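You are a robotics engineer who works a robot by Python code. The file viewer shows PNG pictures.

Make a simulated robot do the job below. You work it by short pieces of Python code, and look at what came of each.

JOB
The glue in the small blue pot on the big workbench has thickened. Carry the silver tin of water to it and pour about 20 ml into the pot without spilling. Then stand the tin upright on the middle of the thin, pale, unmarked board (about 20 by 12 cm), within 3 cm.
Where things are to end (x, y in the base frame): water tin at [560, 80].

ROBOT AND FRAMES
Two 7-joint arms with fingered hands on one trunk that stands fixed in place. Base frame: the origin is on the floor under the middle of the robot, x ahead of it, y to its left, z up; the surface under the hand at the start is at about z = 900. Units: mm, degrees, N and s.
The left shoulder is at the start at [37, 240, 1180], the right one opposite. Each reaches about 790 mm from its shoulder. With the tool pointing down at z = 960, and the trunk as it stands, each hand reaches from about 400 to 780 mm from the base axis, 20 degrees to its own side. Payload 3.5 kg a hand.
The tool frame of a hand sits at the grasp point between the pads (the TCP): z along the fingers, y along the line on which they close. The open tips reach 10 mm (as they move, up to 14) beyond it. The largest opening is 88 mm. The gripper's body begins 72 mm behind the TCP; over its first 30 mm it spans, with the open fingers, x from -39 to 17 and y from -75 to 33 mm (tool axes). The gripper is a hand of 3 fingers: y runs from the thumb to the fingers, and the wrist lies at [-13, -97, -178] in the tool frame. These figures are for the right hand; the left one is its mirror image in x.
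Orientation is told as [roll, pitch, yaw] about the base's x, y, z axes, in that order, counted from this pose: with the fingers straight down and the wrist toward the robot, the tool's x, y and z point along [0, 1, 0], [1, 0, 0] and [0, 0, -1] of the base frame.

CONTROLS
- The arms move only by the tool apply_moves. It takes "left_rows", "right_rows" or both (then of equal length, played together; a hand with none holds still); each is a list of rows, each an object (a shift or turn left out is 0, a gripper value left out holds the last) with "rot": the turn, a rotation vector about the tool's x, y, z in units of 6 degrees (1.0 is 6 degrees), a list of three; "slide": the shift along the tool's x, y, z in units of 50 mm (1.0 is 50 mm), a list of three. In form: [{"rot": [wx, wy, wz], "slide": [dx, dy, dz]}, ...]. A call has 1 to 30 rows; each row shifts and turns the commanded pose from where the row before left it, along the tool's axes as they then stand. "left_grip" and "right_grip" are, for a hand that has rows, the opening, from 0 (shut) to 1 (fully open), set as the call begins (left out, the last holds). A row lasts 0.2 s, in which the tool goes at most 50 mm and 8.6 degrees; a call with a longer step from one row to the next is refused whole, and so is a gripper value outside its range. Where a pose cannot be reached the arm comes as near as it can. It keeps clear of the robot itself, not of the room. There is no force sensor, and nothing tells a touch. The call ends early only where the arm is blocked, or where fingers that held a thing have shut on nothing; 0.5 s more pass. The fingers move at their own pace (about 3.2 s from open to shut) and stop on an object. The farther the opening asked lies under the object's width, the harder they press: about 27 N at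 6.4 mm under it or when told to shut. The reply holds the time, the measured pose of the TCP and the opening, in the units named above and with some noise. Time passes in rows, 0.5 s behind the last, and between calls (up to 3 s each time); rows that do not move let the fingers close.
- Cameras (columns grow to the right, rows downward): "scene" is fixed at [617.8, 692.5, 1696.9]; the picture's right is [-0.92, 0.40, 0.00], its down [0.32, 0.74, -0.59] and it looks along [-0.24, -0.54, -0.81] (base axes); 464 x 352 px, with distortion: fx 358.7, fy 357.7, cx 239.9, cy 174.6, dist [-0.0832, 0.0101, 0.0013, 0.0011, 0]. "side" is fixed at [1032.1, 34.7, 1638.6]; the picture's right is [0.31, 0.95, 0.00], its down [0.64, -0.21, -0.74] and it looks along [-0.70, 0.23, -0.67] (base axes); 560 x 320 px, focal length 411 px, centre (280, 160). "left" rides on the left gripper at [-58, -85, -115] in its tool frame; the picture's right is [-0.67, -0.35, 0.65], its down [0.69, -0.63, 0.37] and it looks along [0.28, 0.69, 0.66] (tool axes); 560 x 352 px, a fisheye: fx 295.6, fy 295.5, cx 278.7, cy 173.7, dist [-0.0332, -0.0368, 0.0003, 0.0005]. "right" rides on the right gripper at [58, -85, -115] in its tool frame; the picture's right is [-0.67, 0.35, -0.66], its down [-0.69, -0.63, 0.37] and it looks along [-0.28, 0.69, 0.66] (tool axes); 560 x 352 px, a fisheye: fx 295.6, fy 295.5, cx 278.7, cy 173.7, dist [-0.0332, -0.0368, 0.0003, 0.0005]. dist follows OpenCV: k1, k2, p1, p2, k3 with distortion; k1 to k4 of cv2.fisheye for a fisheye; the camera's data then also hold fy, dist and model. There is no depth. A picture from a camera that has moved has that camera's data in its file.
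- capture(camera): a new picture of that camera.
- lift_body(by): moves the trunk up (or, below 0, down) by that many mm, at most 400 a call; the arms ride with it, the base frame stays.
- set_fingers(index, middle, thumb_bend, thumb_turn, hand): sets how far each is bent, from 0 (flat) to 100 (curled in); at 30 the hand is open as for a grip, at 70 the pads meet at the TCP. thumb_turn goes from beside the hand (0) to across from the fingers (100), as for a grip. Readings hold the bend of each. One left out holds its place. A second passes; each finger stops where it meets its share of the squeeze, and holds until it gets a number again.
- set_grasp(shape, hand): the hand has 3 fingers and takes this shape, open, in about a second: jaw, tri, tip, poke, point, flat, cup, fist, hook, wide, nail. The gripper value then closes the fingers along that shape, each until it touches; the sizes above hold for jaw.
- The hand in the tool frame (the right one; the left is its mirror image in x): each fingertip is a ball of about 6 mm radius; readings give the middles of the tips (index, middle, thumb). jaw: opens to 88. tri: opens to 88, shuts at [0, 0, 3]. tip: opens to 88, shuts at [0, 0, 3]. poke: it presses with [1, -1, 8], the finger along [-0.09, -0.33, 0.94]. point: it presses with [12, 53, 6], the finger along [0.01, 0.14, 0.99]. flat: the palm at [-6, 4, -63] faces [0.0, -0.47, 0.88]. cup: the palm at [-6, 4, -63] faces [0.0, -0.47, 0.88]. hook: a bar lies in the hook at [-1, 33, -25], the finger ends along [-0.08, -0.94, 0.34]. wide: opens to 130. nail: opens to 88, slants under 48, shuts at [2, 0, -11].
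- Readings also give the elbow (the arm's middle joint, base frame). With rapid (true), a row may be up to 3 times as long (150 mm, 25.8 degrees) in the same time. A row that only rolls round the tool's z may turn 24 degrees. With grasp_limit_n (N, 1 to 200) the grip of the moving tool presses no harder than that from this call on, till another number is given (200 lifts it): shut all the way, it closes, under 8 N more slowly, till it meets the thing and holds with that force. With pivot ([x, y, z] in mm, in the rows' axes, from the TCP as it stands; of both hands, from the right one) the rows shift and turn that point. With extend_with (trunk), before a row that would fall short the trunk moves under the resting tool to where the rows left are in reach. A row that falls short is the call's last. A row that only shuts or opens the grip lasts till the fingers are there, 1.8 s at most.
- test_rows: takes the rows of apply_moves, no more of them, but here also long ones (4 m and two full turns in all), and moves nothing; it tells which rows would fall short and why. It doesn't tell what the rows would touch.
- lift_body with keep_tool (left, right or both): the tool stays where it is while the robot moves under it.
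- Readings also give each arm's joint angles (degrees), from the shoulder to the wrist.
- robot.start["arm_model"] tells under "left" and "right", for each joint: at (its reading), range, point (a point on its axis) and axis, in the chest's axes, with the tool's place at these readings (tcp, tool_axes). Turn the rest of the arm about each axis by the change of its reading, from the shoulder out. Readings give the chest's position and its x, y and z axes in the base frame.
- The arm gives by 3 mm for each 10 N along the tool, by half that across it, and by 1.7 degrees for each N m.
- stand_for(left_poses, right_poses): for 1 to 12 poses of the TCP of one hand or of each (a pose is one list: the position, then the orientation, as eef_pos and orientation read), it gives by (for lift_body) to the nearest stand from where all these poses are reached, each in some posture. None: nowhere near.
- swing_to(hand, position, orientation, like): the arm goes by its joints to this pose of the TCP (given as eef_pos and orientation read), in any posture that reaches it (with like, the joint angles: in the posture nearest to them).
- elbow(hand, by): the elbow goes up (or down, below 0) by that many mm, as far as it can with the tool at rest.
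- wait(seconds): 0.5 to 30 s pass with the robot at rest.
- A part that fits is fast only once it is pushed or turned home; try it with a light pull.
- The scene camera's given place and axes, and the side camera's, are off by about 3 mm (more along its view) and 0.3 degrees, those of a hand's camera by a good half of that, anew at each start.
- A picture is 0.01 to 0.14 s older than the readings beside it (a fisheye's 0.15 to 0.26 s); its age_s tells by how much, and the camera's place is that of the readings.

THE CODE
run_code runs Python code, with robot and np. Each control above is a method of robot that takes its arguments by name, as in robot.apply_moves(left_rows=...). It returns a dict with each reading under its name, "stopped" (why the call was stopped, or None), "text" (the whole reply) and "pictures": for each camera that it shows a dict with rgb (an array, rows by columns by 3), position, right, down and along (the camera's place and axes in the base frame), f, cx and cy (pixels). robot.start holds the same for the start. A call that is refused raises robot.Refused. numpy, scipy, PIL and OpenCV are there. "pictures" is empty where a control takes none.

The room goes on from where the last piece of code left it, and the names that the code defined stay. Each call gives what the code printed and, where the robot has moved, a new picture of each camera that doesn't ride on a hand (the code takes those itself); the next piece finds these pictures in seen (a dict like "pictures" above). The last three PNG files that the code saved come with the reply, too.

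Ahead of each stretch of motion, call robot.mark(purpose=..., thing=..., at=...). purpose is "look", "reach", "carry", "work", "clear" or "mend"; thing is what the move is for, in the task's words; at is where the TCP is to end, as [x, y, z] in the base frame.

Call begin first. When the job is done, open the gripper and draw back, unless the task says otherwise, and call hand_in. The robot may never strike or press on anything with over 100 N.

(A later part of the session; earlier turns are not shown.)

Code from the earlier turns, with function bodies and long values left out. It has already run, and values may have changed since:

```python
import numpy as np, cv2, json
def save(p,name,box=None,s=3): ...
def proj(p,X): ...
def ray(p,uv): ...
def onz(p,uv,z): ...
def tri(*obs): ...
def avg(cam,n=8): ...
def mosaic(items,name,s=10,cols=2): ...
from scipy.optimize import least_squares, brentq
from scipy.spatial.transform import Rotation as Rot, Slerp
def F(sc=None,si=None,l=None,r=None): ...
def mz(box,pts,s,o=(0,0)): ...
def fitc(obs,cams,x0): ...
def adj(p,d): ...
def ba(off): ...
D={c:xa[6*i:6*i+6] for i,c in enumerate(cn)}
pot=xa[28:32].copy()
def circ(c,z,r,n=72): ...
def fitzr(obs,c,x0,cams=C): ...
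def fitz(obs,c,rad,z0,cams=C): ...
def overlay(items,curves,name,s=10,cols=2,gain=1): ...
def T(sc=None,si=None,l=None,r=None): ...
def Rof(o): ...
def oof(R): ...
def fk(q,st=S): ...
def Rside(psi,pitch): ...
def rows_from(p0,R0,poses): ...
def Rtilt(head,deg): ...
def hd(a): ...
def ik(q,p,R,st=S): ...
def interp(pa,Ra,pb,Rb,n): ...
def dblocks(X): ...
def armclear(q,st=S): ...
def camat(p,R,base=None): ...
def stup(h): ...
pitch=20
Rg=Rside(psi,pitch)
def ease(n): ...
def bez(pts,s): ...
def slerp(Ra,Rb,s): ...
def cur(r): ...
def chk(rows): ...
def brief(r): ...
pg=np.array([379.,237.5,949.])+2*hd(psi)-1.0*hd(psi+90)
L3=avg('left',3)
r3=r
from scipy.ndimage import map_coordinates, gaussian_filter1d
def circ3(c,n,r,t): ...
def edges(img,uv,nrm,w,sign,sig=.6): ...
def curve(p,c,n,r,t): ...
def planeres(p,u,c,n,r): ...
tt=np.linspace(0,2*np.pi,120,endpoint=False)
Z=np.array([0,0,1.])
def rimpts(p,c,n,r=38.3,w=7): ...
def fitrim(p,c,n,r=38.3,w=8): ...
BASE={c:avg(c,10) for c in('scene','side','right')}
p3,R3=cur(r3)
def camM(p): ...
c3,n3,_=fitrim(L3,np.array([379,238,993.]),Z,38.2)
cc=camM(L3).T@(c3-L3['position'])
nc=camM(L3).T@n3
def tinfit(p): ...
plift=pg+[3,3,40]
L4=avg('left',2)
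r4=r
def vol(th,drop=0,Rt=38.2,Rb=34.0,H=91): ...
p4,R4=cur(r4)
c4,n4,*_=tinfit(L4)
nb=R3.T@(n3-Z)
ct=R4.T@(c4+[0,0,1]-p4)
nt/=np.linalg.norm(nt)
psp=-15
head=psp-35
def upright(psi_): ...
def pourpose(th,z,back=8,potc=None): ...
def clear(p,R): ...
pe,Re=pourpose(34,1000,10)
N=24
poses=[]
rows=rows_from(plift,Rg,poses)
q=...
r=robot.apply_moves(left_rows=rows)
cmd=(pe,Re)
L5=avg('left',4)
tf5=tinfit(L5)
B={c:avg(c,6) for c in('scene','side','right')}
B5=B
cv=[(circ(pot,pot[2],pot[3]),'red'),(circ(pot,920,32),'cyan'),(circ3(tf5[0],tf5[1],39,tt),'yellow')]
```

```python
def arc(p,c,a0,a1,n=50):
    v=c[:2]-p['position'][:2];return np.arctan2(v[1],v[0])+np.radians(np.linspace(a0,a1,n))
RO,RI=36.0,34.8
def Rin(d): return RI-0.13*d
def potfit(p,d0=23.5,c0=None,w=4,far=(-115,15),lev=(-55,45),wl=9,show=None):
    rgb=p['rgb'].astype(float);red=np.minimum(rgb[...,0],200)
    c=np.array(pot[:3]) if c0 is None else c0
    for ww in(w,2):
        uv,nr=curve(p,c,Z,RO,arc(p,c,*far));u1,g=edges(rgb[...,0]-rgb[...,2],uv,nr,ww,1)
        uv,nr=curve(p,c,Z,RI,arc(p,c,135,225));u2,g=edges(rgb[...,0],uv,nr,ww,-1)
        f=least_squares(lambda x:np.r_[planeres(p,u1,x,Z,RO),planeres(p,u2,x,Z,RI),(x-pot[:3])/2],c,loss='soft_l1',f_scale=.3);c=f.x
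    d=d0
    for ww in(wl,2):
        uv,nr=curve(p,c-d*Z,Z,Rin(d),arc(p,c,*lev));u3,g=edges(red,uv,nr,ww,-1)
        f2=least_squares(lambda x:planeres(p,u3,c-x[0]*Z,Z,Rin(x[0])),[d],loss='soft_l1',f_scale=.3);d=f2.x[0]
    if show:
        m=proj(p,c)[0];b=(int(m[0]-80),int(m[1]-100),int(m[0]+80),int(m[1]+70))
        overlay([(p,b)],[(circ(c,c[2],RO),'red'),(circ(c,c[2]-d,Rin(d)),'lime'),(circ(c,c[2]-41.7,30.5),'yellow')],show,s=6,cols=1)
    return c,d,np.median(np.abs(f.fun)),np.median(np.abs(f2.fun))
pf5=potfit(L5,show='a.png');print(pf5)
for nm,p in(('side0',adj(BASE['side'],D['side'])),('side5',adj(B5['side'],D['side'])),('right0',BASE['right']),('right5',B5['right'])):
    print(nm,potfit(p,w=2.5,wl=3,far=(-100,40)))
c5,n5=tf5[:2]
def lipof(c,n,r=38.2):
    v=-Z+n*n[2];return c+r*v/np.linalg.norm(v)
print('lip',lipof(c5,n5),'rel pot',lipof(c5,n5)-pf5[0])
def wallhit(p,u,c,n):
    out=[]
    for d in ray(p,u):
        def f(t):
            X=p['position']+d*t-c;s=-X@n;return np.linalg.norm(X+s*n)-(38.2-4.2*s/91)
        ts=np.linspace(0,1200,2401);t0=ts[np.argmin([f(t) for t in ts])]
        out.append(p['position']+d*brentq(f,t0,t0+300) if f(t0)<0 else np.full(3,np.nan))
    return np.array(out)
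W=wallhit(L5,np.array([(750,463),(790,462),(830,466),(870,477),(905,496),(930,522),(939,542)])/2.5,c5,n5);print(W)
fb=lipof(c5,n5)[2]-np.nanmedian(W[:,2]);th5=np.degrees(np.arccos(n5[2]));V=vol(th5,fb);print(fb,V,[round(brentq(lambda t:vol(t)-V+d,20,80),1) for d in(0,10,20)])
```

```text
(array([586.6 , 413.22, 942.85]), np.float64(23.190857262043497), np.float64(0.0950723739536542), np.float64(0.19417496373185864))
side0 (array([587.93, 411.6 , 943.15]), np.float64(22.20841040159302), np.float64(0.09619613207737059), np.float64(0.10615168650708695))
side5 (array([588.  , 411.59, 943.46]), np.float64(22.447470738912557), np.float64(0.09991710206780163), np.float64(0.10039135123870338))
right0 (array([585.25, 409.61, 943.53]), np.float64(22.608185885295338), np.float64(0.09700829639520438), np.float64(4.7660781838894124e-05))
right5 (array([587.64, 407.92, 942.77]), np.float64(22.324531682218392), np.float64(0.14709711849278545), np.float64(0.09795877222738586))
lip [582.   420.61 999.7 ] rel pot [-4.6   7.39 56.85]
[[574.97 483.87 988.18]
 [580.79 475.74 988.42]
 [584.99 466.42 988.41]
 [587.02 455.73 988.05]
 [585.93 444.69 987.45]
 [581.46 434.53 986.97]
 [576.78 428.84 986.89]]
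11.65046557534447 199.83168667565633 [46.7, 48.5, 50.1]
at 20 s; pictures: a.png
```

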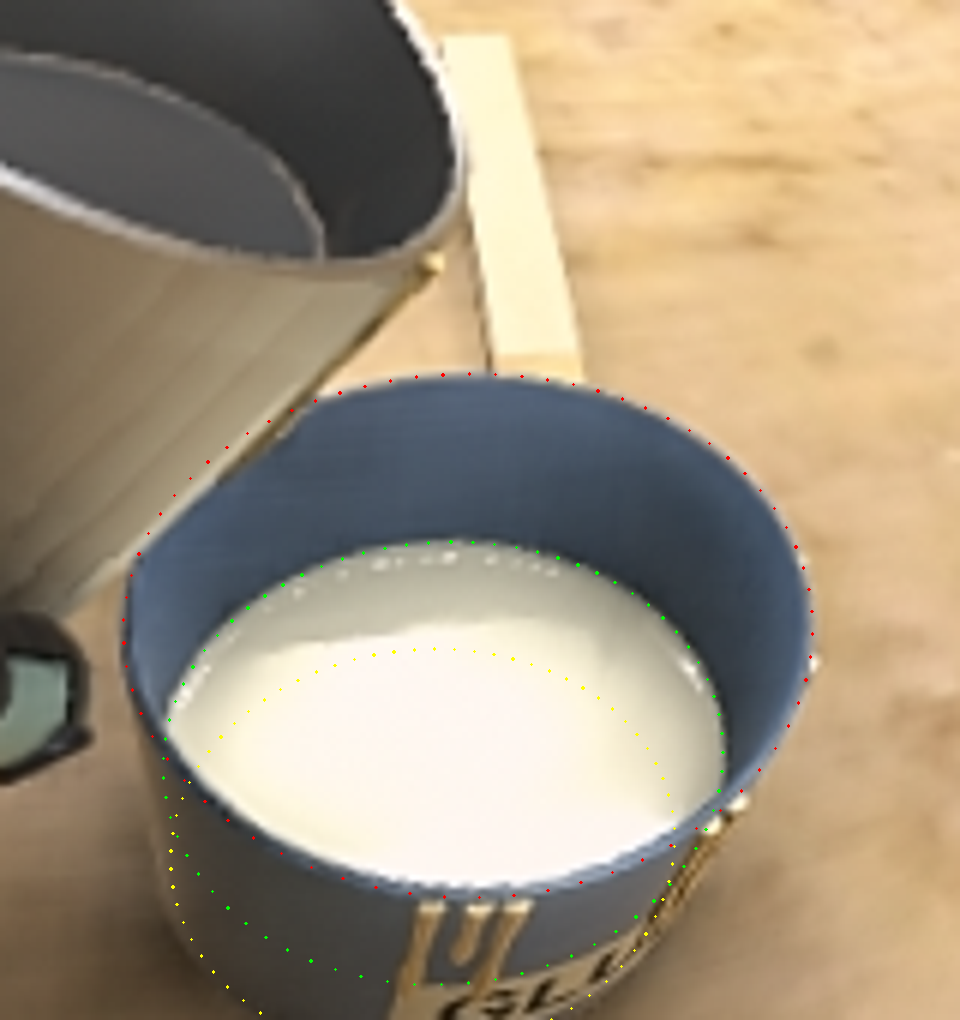

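```python
def ml(d,d0=23.2): return np.pi*Rin((d+d0)/2)**2*(d0-d)/1000
def zl(th): return np.interp(th,[34,40,44,47,50,56],[1000,989.5,984,980.5,979,977])
def bk(th): return np.interp(th,[34,46],[10,8.5])
def tiltto(th1,n,e=True):
    global cmd,thc
    ss=ease(n) if e else np.arange(1,n+1)/n
    poses=[pourpose(t,zl(t),bk(t)) for t in thc+(th1-thc)*ss]
    r=robot.apply_moves(left_rows=rows_from(*cmd,poses));cmd=poses[-1];thc=th1;return r
thc=34.
robot.mark(purpose='work',thing='pour about 20 ml of water from the tin into the small blue pot',at=pourpose(50,979,8.5)[0].round(1).tolist())
r=tiltto(48,13);brief(r)
cap=robot.capture(camera='left');L6=cap['pictures']['left'];print(cap['text'][:200])
tf6=tinfit(L6);pf6=potfit(L6,show='a.png');print(np.degrees(np.arccos(tf6[1][2])),tf6[2:],pf6,ml(pf6[1]),lipof(*tf6[:2])-pf6[0])
save(L6,'b.png',(240,100,480,352),4)
```

```text
{'stopped': None, 'time': 22.4, 'left_eef_pos': [544.4, 461.4, 976.8], 'left_orientation': [-28.7, -24.9, 65.3], 'left_finger_gap': 71.4, 'left_shape': 'wide', 'left_bend': [34.0, 40.0, 42.0, 99.0], 'left_fingertips': [[-3.9, 44.0, 4.4], [10.3, 38.8, 3.4], [0.1, -41.0, 1.7]], 'left_joint angles': [13.2, 12.6, 13.0, 84.3, -20.2, -50.8, 88.6], 'left_elbow': [112.3, 309.2, 1052.8], "left joints allow a turn about the tool's z of": [340.0, -140.0], 'chest position': [-24.2, 1.3, 1334.4]}
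taken
47.930882862575025 (array([-0.05,  0.26,  0.29]), array([0.65, 0.25, 0.16]), np.float64(0.1849118819864504)) (array([586.07, 413.47, 942.89]), np.float64(23.297728041373382), np.float64(0.12097859539991468), np.float64(0.19707712345411943)) -0.31003630968146206 [-4.54  5.68 37.48]
at 23 s; pictures: scene, side, a.png, b.png
```

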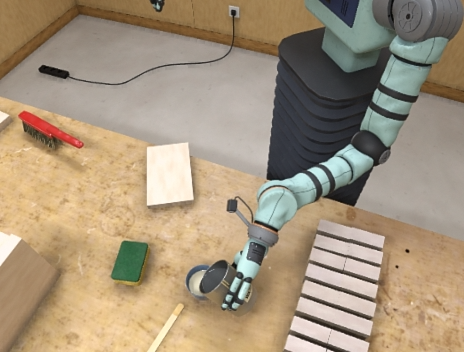

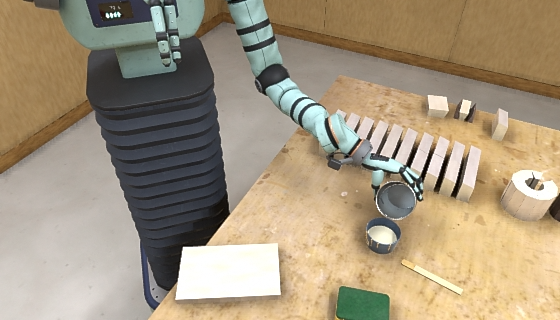

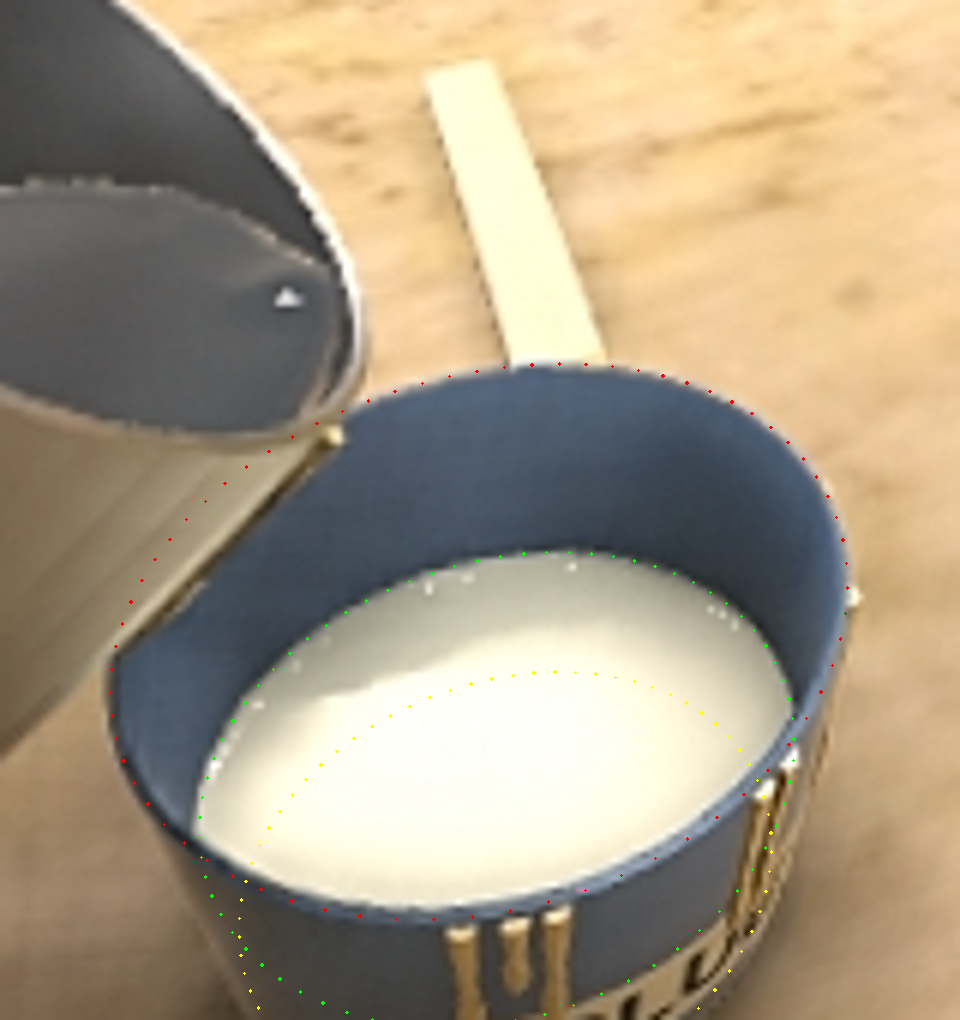

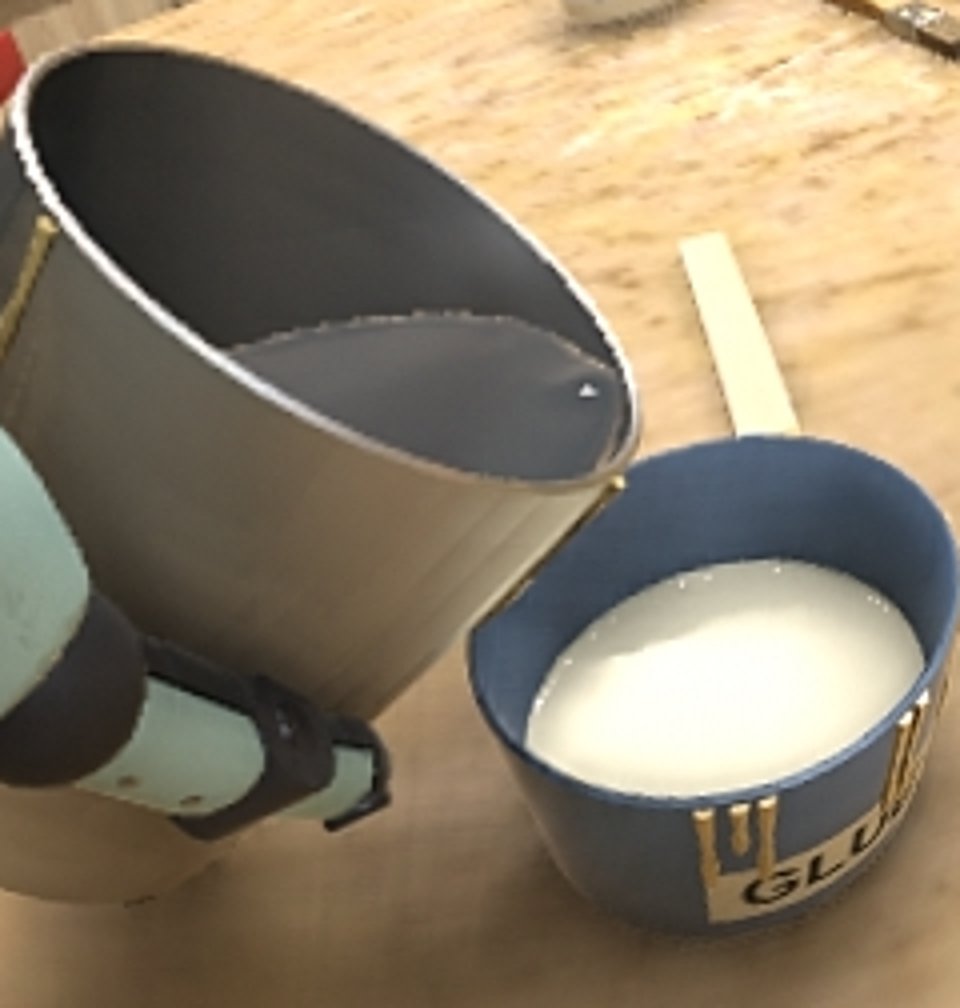

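```python
dl=23.2
def meas(show=None):
    global dl,Lm
    Lm=robot.capture(camera='left')['pictures']['left']
    tf=tinfit(Lm);pf=potfit(Lm,d0=dl-1,c0=np.array([586.3,413.3,942.9]),show=show);dl=pf[1]
    print('tilt %.2f d %.2f ml %.1f fit %.2f %.2f'%(np.degrees(np.arccos(tf[1][2])),pf[1],ml(pf[1],23.25),pf[2],pf[3]),lipof(*tf[:2])-pf[0],pf[0]);return ml(pf[1],23.25)
v=meas()
if v<8:
    r=tiltto(50,4);print(r['time'],r['stopped'])
v=meas('a.png');save(Lm,'b.png',(240,100,480,352),4)
```

```text
tilt 47.92 d 23.29 ml -0.1 fit 0.10 0.20 [-4.58  5.67 37.52] [586.07 413.39 942.88]
25.0 None
tilt 49.87 d 22.63 ml 2.0 fit 0.18 0.15 [-4.44  6.11 36.37] [586.09 412.5  942.75]
at 26 s; pictures: scene, side, a.png, b.png
```

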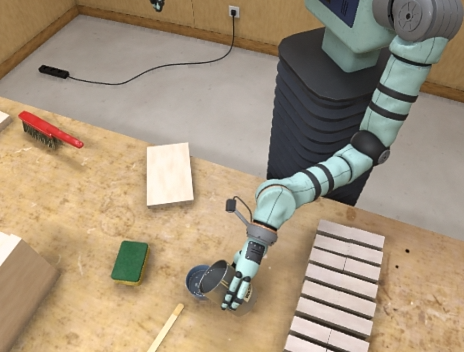

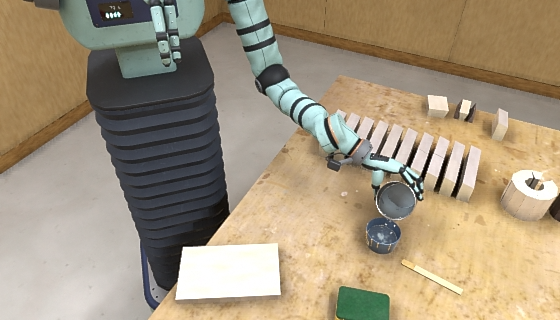

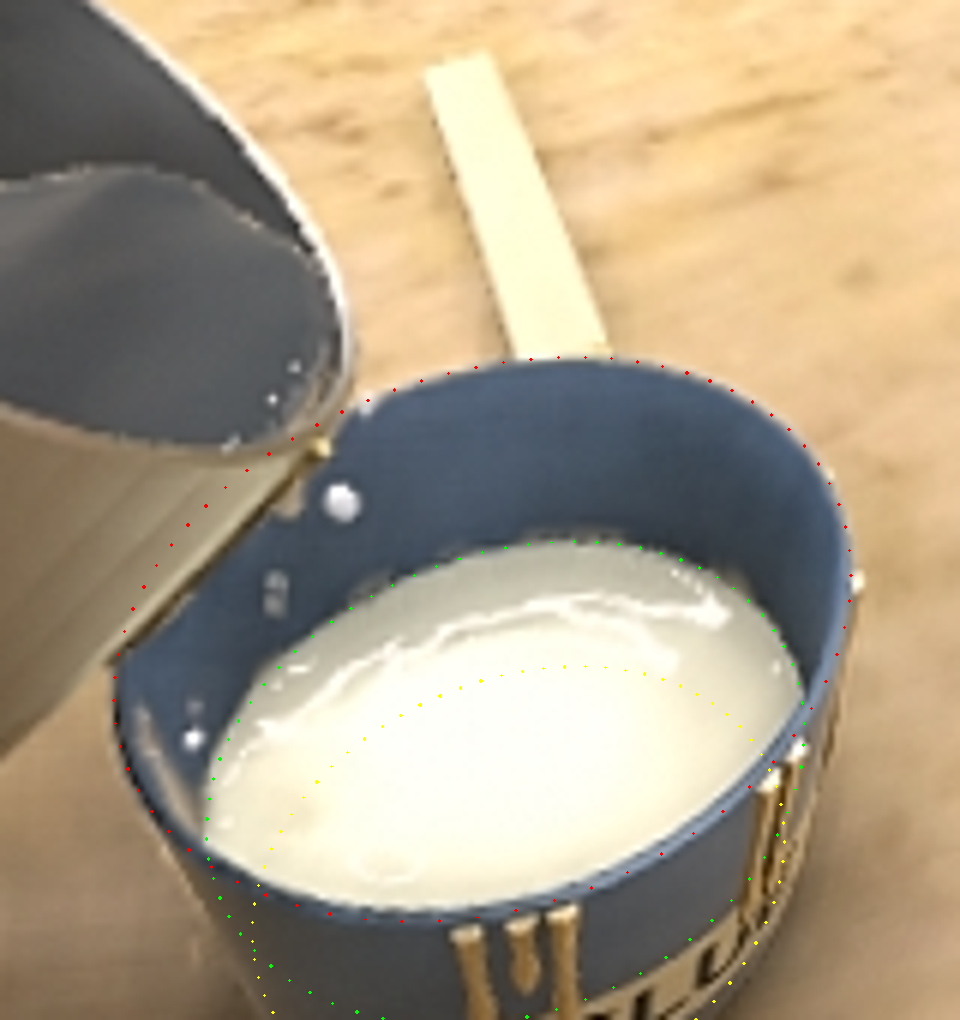

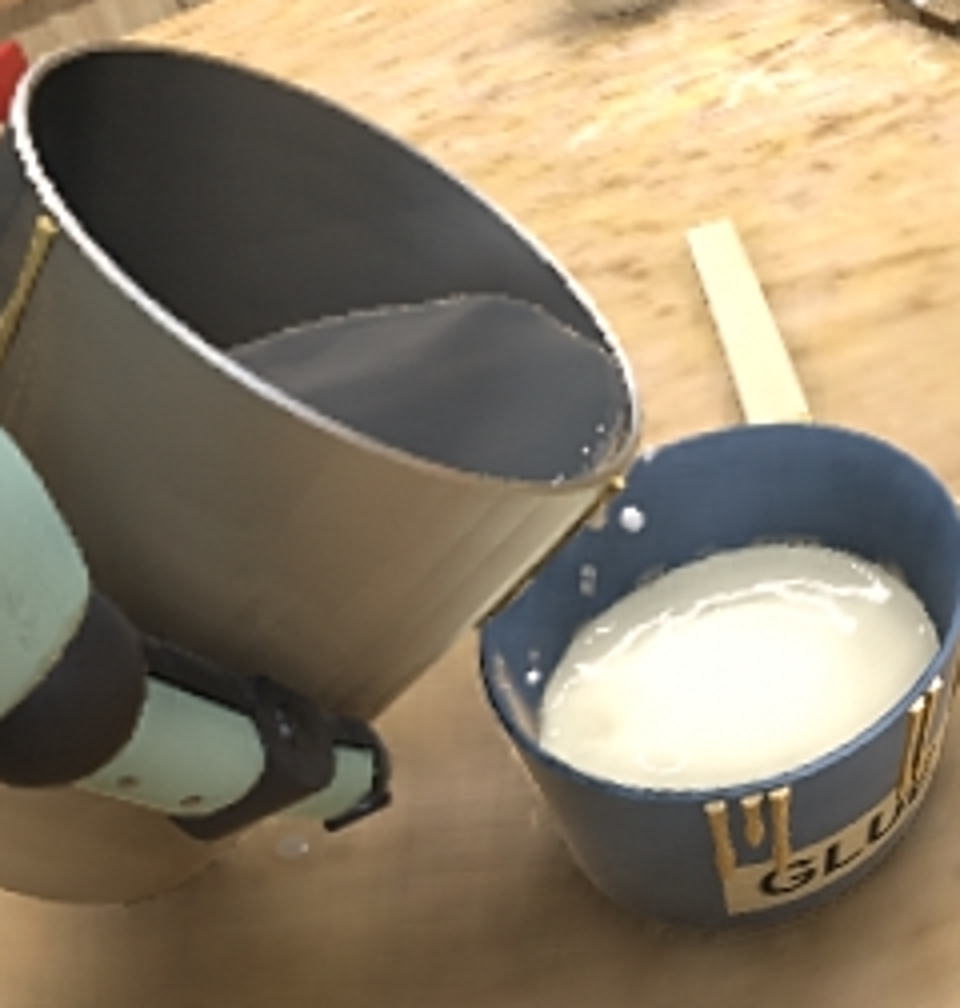

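```python
S7=dict(seen)
N7={c:robot.capture(camera=c)['pictures'][c] for c in('left','scene','side','right')}
save(N7['left'],'a.png',(160,100,500,352),4)
mosaic([(S7['scene'],(175,250,275,330)),(S7['side'],(345,175,445,260)),(B5['right'],(0,45,100,130)),(N7['scene'],(175,250,275,330)),(N7['side'],(345,175,445,260)),(N7['right'],(0,45,100,130))],'b.png',s=6,cols=3)
```

```text
at 31 s; pictures: a.png, b.png
```

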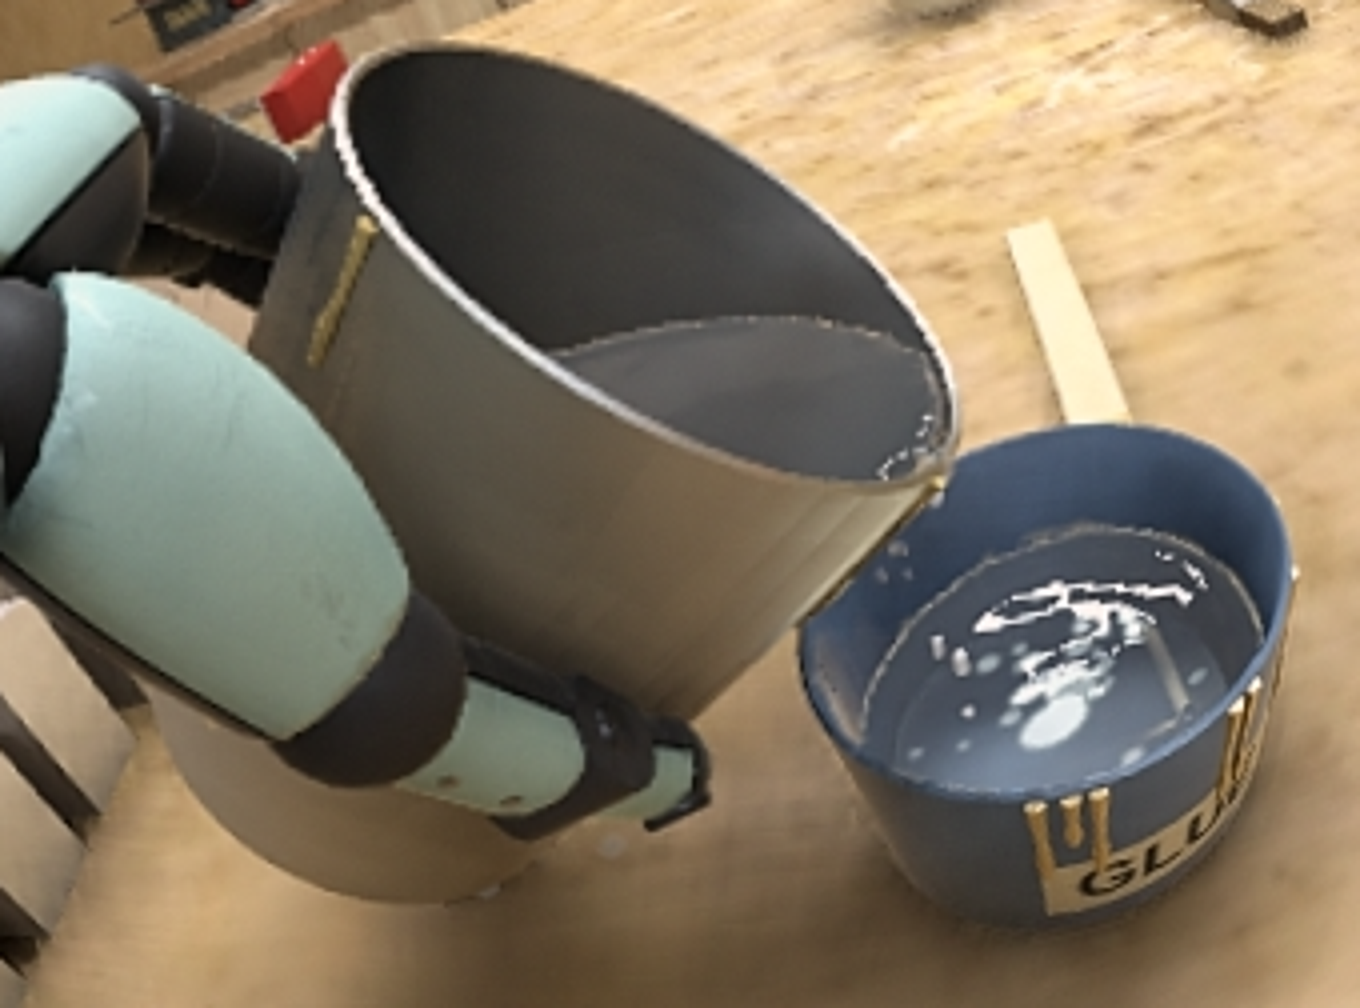

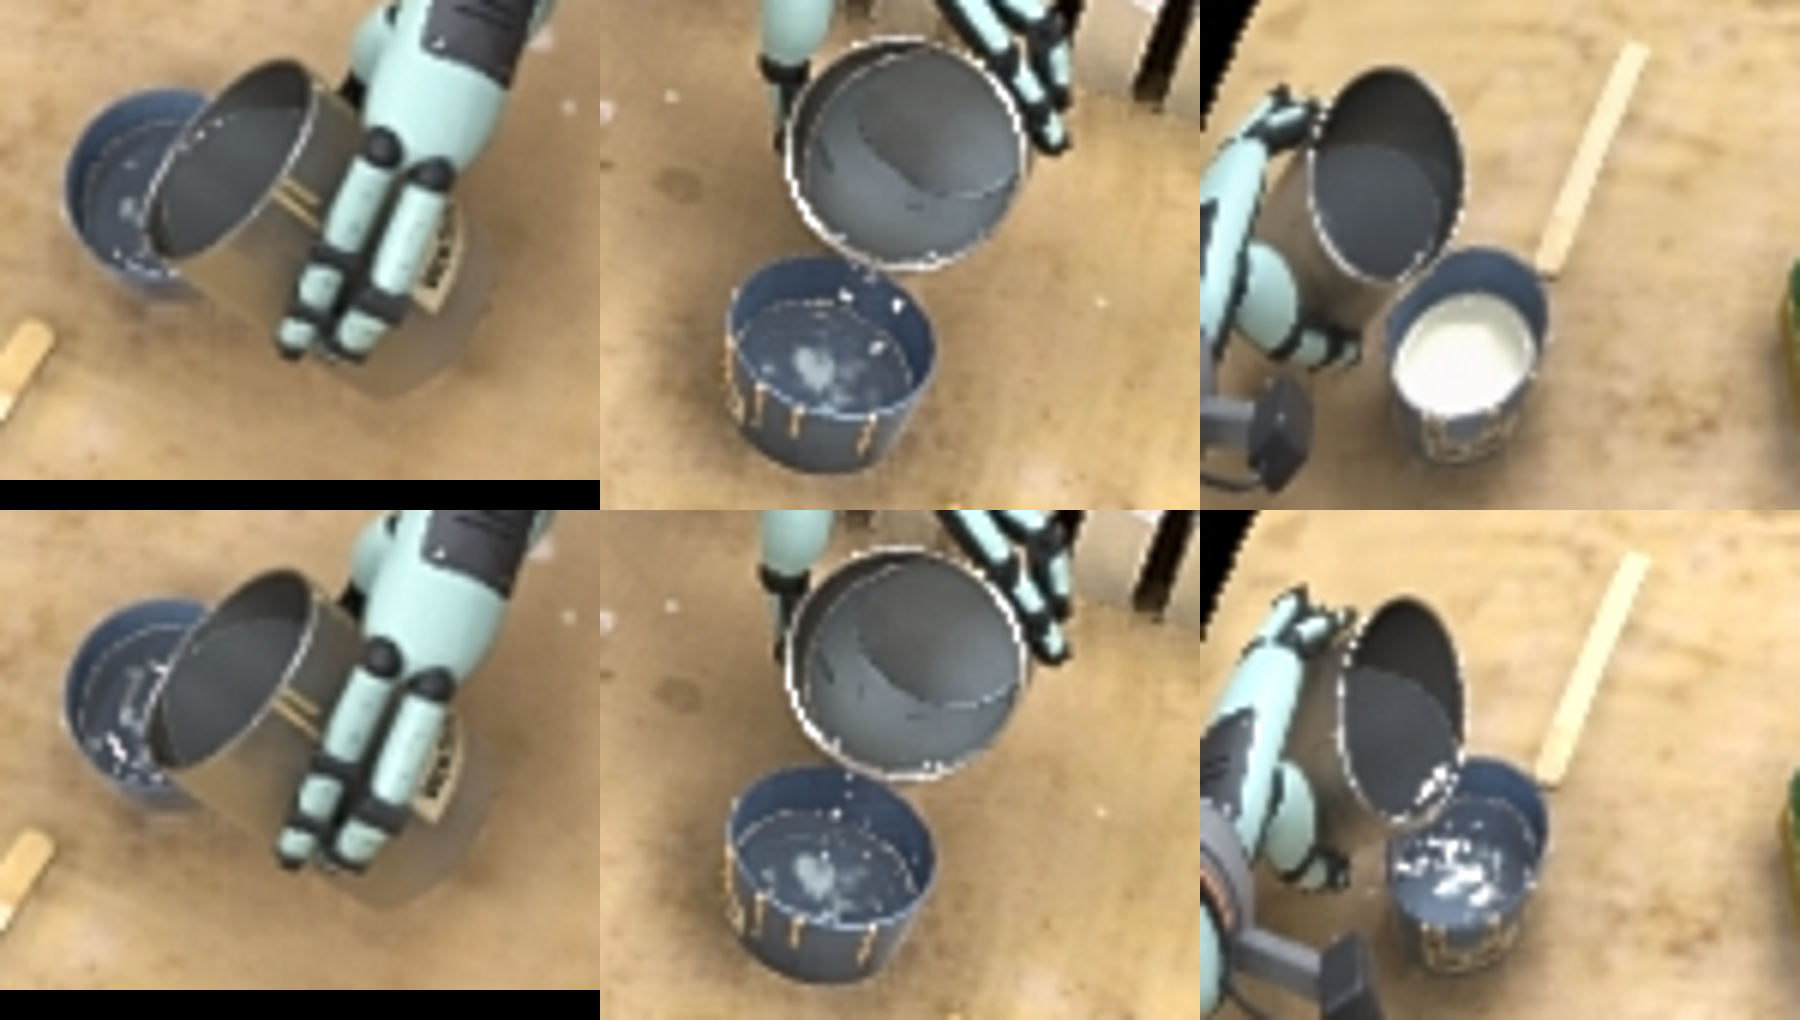

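```python
def level(p,c,lev=(-55,45),show=None,ds=np.arange(12,26,.1)):
    red=p['rgb'][...,0].astype(float);t=arc(p,c,*lev,n=80);prof=[]
    for d in ds:
        u=proj(p,circ3(c-d*Z,Z,Rin(d),t));v=map_coordinates(red,[u[:,1]-.5,u[:,0]-.5],order=1);prof.append(v)
    prof=np.array(prof);pm=np.clip(prof-np.median(prof,0),-20,60).mean(1);k=pm.argmax();d=ds[k]
    g=np.gradient(pm);ke=max(k-15,0)+g[max(k-15,0):k+1].argmax()
    if show:
        m=proj(p,c)[0];b=(int(m[0]-80),int(m[1]-100),int(m[0]+80),int(m[1]+70))
        overlay([(p,b)],[(circ(c,c[2],RO),'red'),(circ(c,c[2]-d,Rin(d),36),'lime'),(circ(c,c[2]-23.25,Rin(23.25)),'yellow')],show,s=6,cols=1)
    return round(d,2),round(ds[ke],2),round(pm[k],1)
def meas2(p=None,show=None):
    global Lm
    Lm=p or robot.capture(camera='left')['pictures']['left']
    tf=tinfit(Lm);c=potfit(Lm,c0=np.array([586.3,413.3,942.9]))[0];lv=level(Lm,c,show=show)
    print('tilt %.2f'%np.degrees(np.arccos(tf[1][2])),lv,'ml ridge %.1f edge %.1f'%(ml(lv[0],23.25),ml(lv[1],23.25)),c);return lv
meas2(N7['left']);meas2(show='a.png');save(Lm,'b.png',(160,100,500,352),4)
```

```text
tilt 49.85 (np.float64(19.4), np.float64(18.4), np.float64(22.0)) ml ridge 12.4 edge 15.7 [585.41 411.84 943.11]
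tilt 49.83 (np.float64(19.6), np.float64(18.5), np.float64(27.4)) ml ridge 11.8 edge 15.4 [585.55 411.95 943.  ]
at 35 s; pictures: a.png, b.png
```

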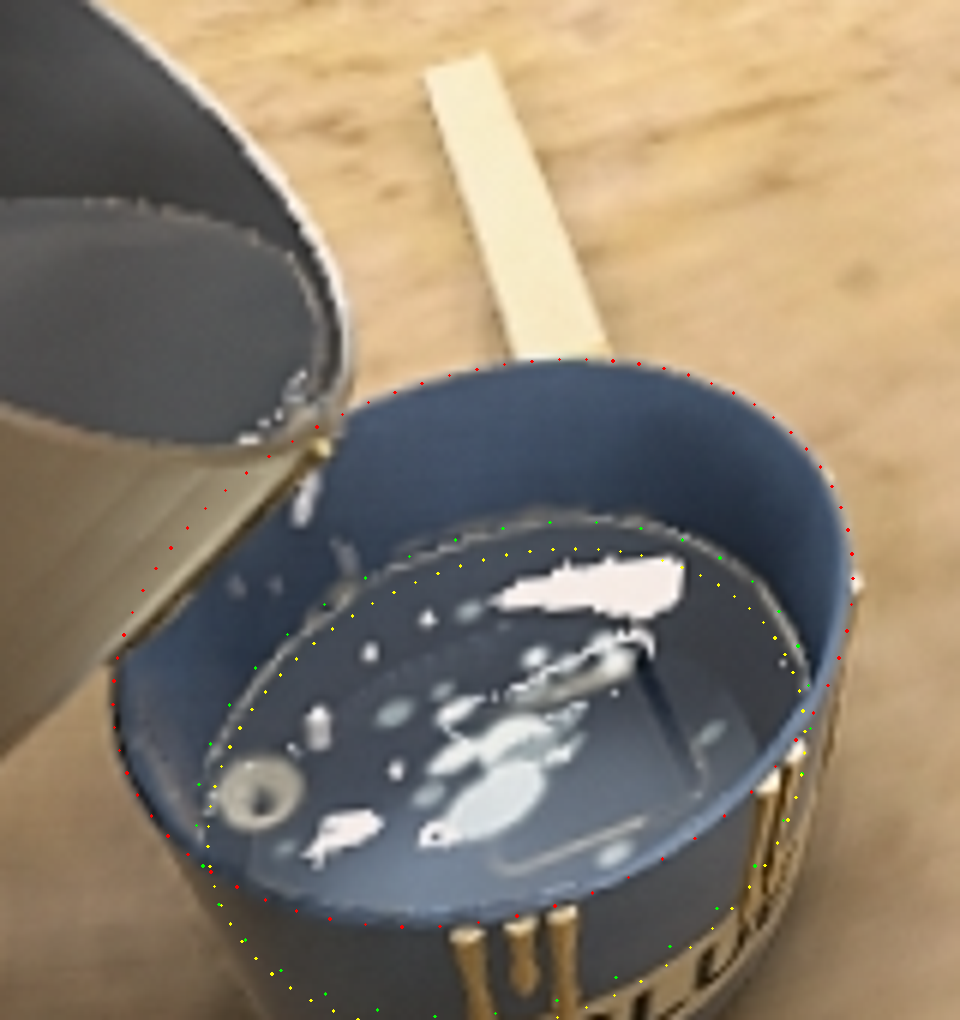

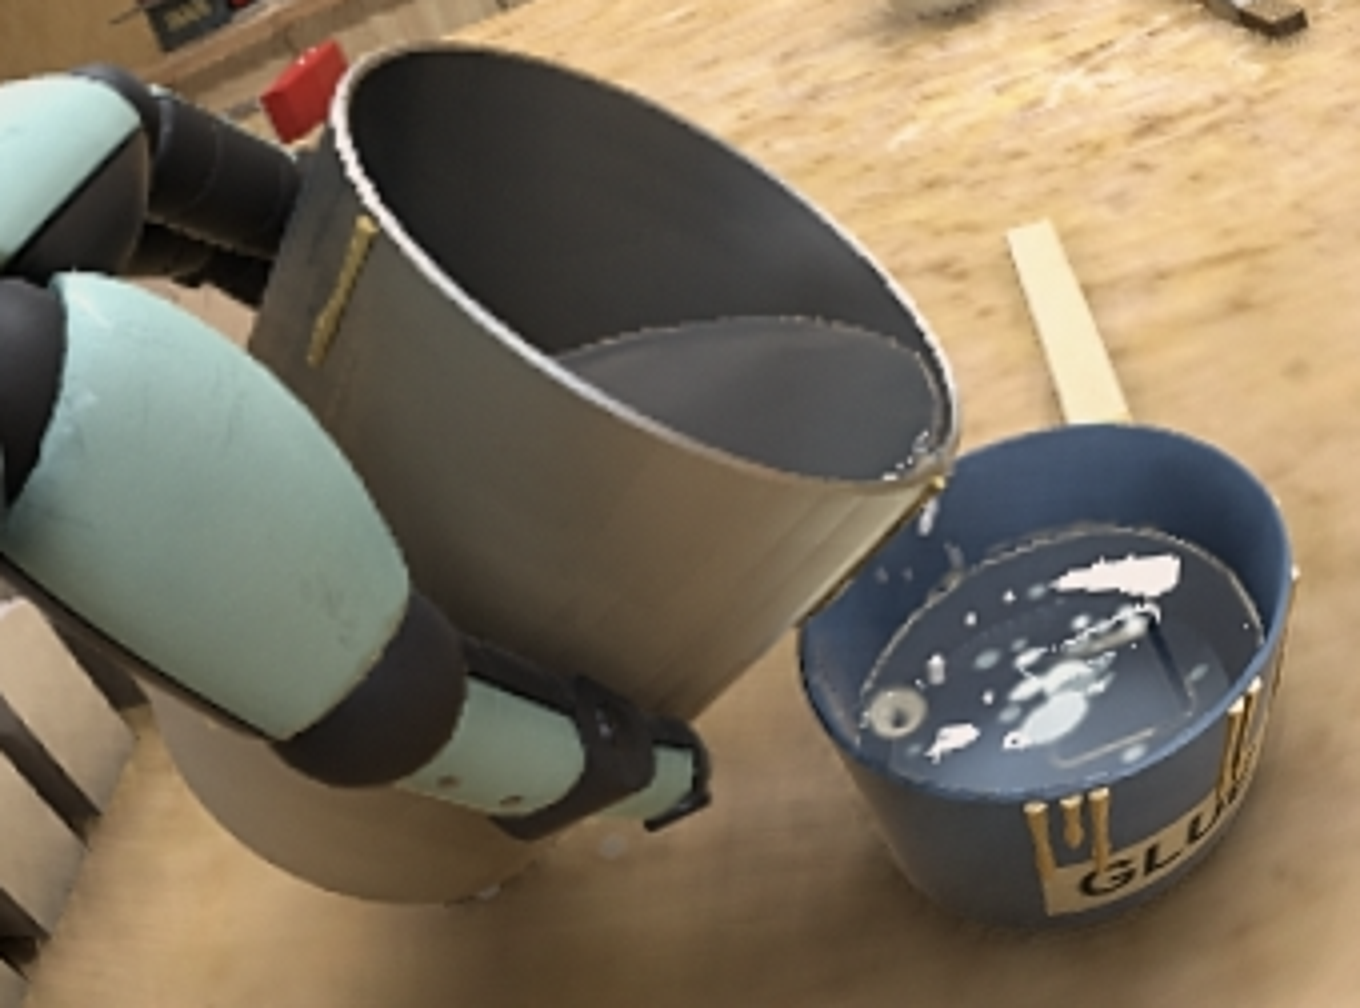

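```python
L8=Lm
def tinlevel(p,show=None):
    c,n,*_=tinfit(p);lip=lipof(c,n);th=np.degrees(np.arccos(n[2]))
    e1=(lip-c)/38.2;e2=np.cross(n,e1)
    if e2@(c-p['position'])<0:e2=-e2
    ph=np.radians(np.linspace(35,95,80));red=p['rgb'][...,0].astype(float);hs=np.arange(-22,5,.05);prof=[];Xs=[]
    rad=np.cos(ph)[:,None]*e1+np.sin(ph)[:,None]*e2;top=c+38.2*rad;dn=-n-rad*4.2/91
    for h in hs:
        X=top+dn*((lip[2]+h-top[:,2])/dn[:,2])[:,None];u=proj(p,X);Xs.append(X)
        v=map_coordinates(red,[u[:,1]-.5,u[:,0]-.5],order=1);v[(X-c)@n>-2]=np.nan;prof.append(v)
    pm=np.nanmean(np.minimum(prof,140),1);k=pm.argmax()
    return round(th,2),round(hs[k],2),round(vol(th,-hs[k]),1)
for p in(L5,L6,N7['left'],L8):print(tinlevel(p))
poses=[pourpose(50+1.0*s,979,8.5-5.5*s) for s in ease(5)];print(clear(*poses[-1]))
r=robot.apply_moves(left_rows=rows_from(*cmd,poses));cmd=poses[-1];thc=51.;print(r['time'],r['stopped'])
Ls=[]
for i in range(3):
    r=robot.wait(seconds=0.6);meas2(show='a.png');Ls.append(Lm);print(r['time'],tinlevel(Lm))
save(Lm,'b.png',(160,100,500,352),4)
```

```text
(np.float64(34.18), np.float64(-12.15), np.float64(197.3))
(np.float64(47.93), np.float64(-0.05), np.float64(192.7))
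(np.float64(49.85), np.float64(-16.05), np.float64(87.2))
(np.float64(49.83), np.float64(-16.15), np.float64(86.9))
(np.float64(7.3), np.float64(15.3), np.float64(20.4), 84)
40.0 None
tilt 50.86 (np.float64(19.1), np.float64(18.1), np.float64(26.8)) ml ridge 13.4 edge 16.7 [586.54 412.71 943.41]
41.0 (np.float64(50.86), np.float64(-15.6), np.float64(83.6))
tilt 50.88 (np.float64(19.2), np.float64(17.7), np.float64(18.3)) ml ridge 13.1 edge 18.0 [586.59 412.77 943.38]
42.9 (np.float64(50.88), np.float64(-15.5), np.float64(84.0))
tilt 50.90 (np.float64(19.2), np.float64(17.7), np.float64(23.2)) ml ridge 13.1 edge 18.0 [586.58 412.8  943.39]
44.9 (np.float64(50.9), np.float64(-15.55), np.float64(83.6))
at 46 s; pictures: scene, side, a.png, b.png
```

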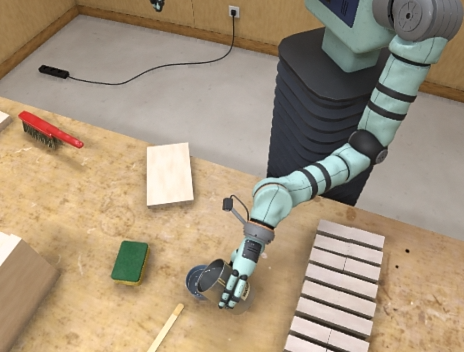

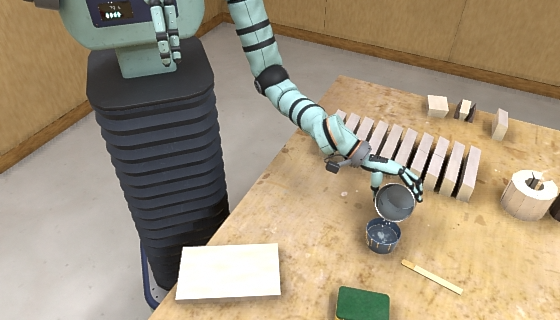

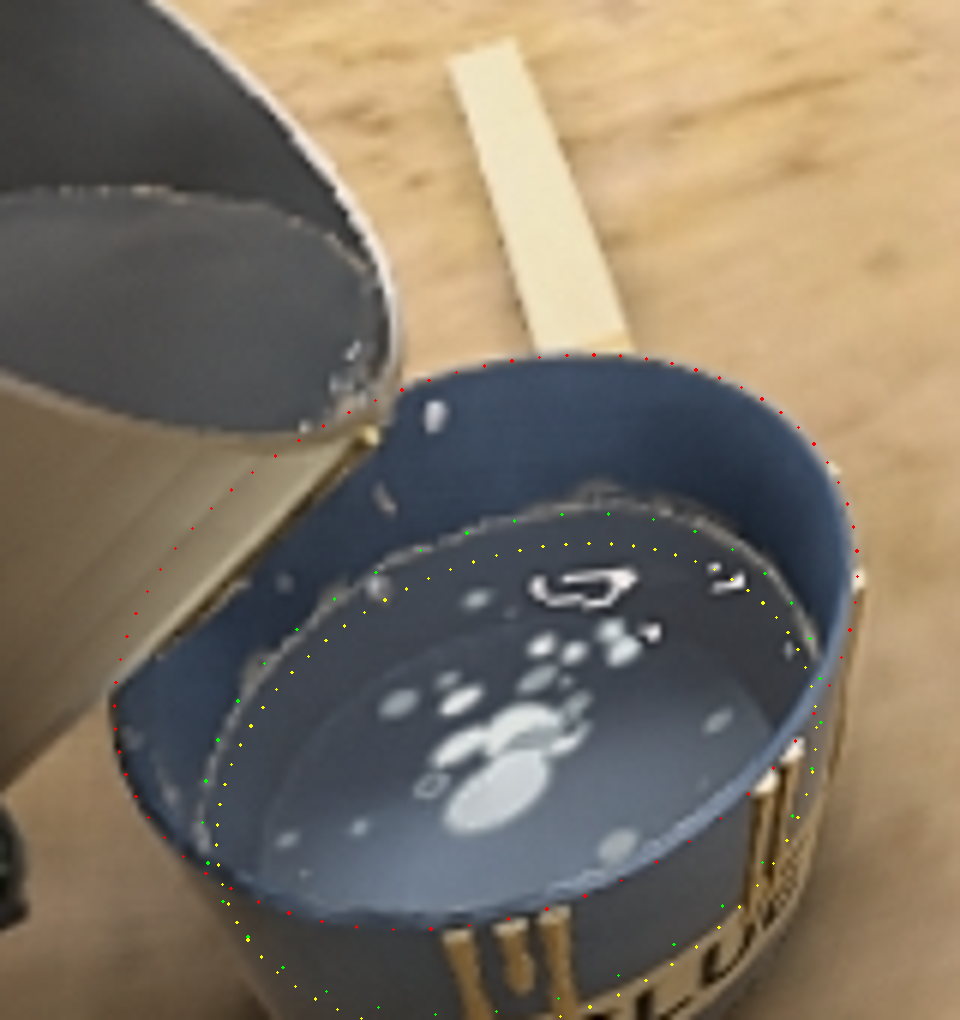

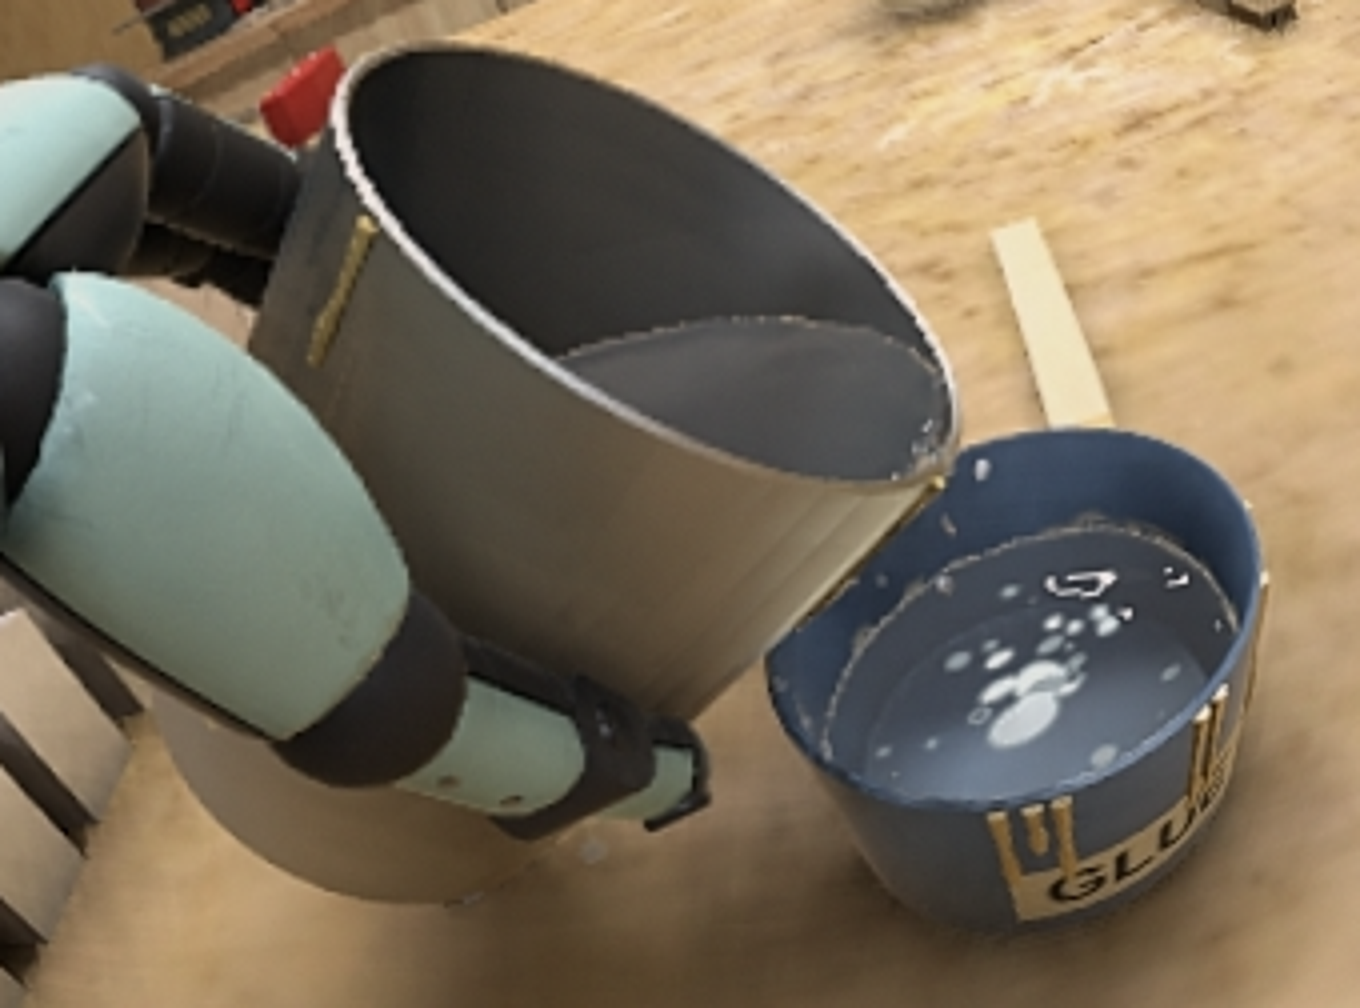

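```python
from scipy.spatial import ConvexHull
def silpts(p,c):
    v=c[:2]-p['position'][:2];a=np.arctan2(v[1],v[0]);UV=[];NR=[]
    uv,nr=curve(p,c,Z,RO,a+np.radians(np.linspace(-85,5,40)));UV.append(uv);NR.append(nr)
    uv,nr=curve(p,c-41.7*Z,Z,30.5,a+np.radians(np.linspace(125,190,20)));UV.append(uv);NR.append(nr)
    apex=c-Z*RO/(5.5/41.7);k=(5.5/41.7)*(p['position'][2]-apex[2])/np.linalg.norm(v);ph=a+np.pi-np.arccos(k)
    for d in np.linspace(4,38,25):
        uv,nr=curve(p,c-d*Z,Z,RO-d*5.5/41.7,np.array([ph]));UV.append(uv);NR.append(nr)
    return np.concatenate(UV),np.concatenate(NR)
def siloff(p,c,w):
    rgb=p['rgb'].astype(float);img=(rgb[...,0]-rgb[...,2]);uv,nr=silpts(p,c);u,g=edges(img,uv,nr,w,1);return u,((u-uv)*nr).sum(1)
c6=pf6[0];bias=siloff(L6,c6,4)[1]
bias=np.r_[gaussian_filter1d(bias[:40],3),gaussian_filter1d(bias[40:60],3),gaussian_filter1d(bias[60:],3)];print(bias[::6])
def potc(p):
    c=c6.copy()
    for w in(5,4):
        u,_=siloff(p,c,w)
        def res(x):
            uv,nr=silpts(p,x);return np.r_[((u-uv)*nr).sum(1)-bias,(x-c6)/2]
        c=least_squares(res,c,loss='soft_l1',f_scale=.3).x
    return c
def level2(p,c):
    red=p['rgb'][...,0].astype(float);t=arc(p,c,-50,45,n=96);ds=np.arange(14,26,.05);prof=[]
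    for d in ds:
        u=proj(p,circ3(c-d*Z,Z,Rin(d),t));prof.append(map_coordinates(red,[u[:,1]-.5,u[:,0]-.5],order=1))
    prof=gaussian_filter1d(np.array(prof),5,axis=0)
    rd=ds[prof[ds<21].argmax(0)];eg=ds[np.gradient(prof,axis=0).argmax(0)]
    return np.median(rd.reshape(4,-1),1),np.median(rd),np.median(eg.reshape(4,-1),1),np.median(eg)
L9=robot.capture(camera='left')['pictures']['left']
for nm,p in[('L5',L5),('L6',L6),('N7',N7['left']),('L8',L8),('a',Ls[0]),('b',Ls[1]),('c',Ls[2]),('L9',L9)]:
    c=potc(p);lv=level2(p,c);print(nm,c,lv[0],lv[2],'ridge %.2f %.1f ml, edge %.2f %.1f ml'%(lv[1],ml(lv[1],23.25),lv[3],ml(lv[3],23.25)))
level(L9,c,show='a.png')
```

```text
[-0.04  0.03 -0.03 -0.1  -0.26 -0.15 -0.09  1.55  1.34  1.23 -0.43 -1.76
 -0.97 -0.28 -0.22]
L5 [587.55 413.45 942.07] [14. 14. 14. 14.] [23.4  23.45 23.2  23.  ] ridge 14.00 30.5 ml, edge 23.35 -0.3 ml
L6 [586.02 413.49 942.95] [14.   14.4  14.63 15.18] [23.33 23.25 23.15 23.2 ] ridge 14.53 28.7 ml, edge 23.25 -0.0 ml
N7 [585.9  412.34 942.85] [19.35 19.45 20.85 20.95] [18.78 18.18 20.1  20.95] ridge 20.30 9.5 ml, edge 19.80 11.1 ml
L8 [586.03 412.41 942.72] [19.35 19.78 20.68 20.95] [23.58 19.73 19.95 20.38] ridge 20.10 10.1 ml, edge 20.28 9.6 ml
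a [587.07 413.51 943.2 ] [19.15 19.4  20.18 20.73] [25.4  18.63 19.25 19.83] ridge 19.63 11.7 ml, edge 19.45 12.2 ml
b [587.08 413.52 943.18] [18.2  19.3  19.93 20.53] [22.95 18.3  19.2  19.73] ridge 19.75 11.3 ml, edge 19.13 13.3 ml
c [586.97 413.5  943.27] [18.18 19.2  19.73 20.38] [17.3  18.2  19.03 19.55] ridge 19.50 12.1 ml, edge 18.63 15.0 ml
L9 [586.93 413.43 943.29] [18.05 18.15 19.45 19.53] [21.98 16.68 18.8  18.65] ridge 19.20 13.1 ml, edge 18.65 14.9 ml
at 49 s; pictures: a.png
```

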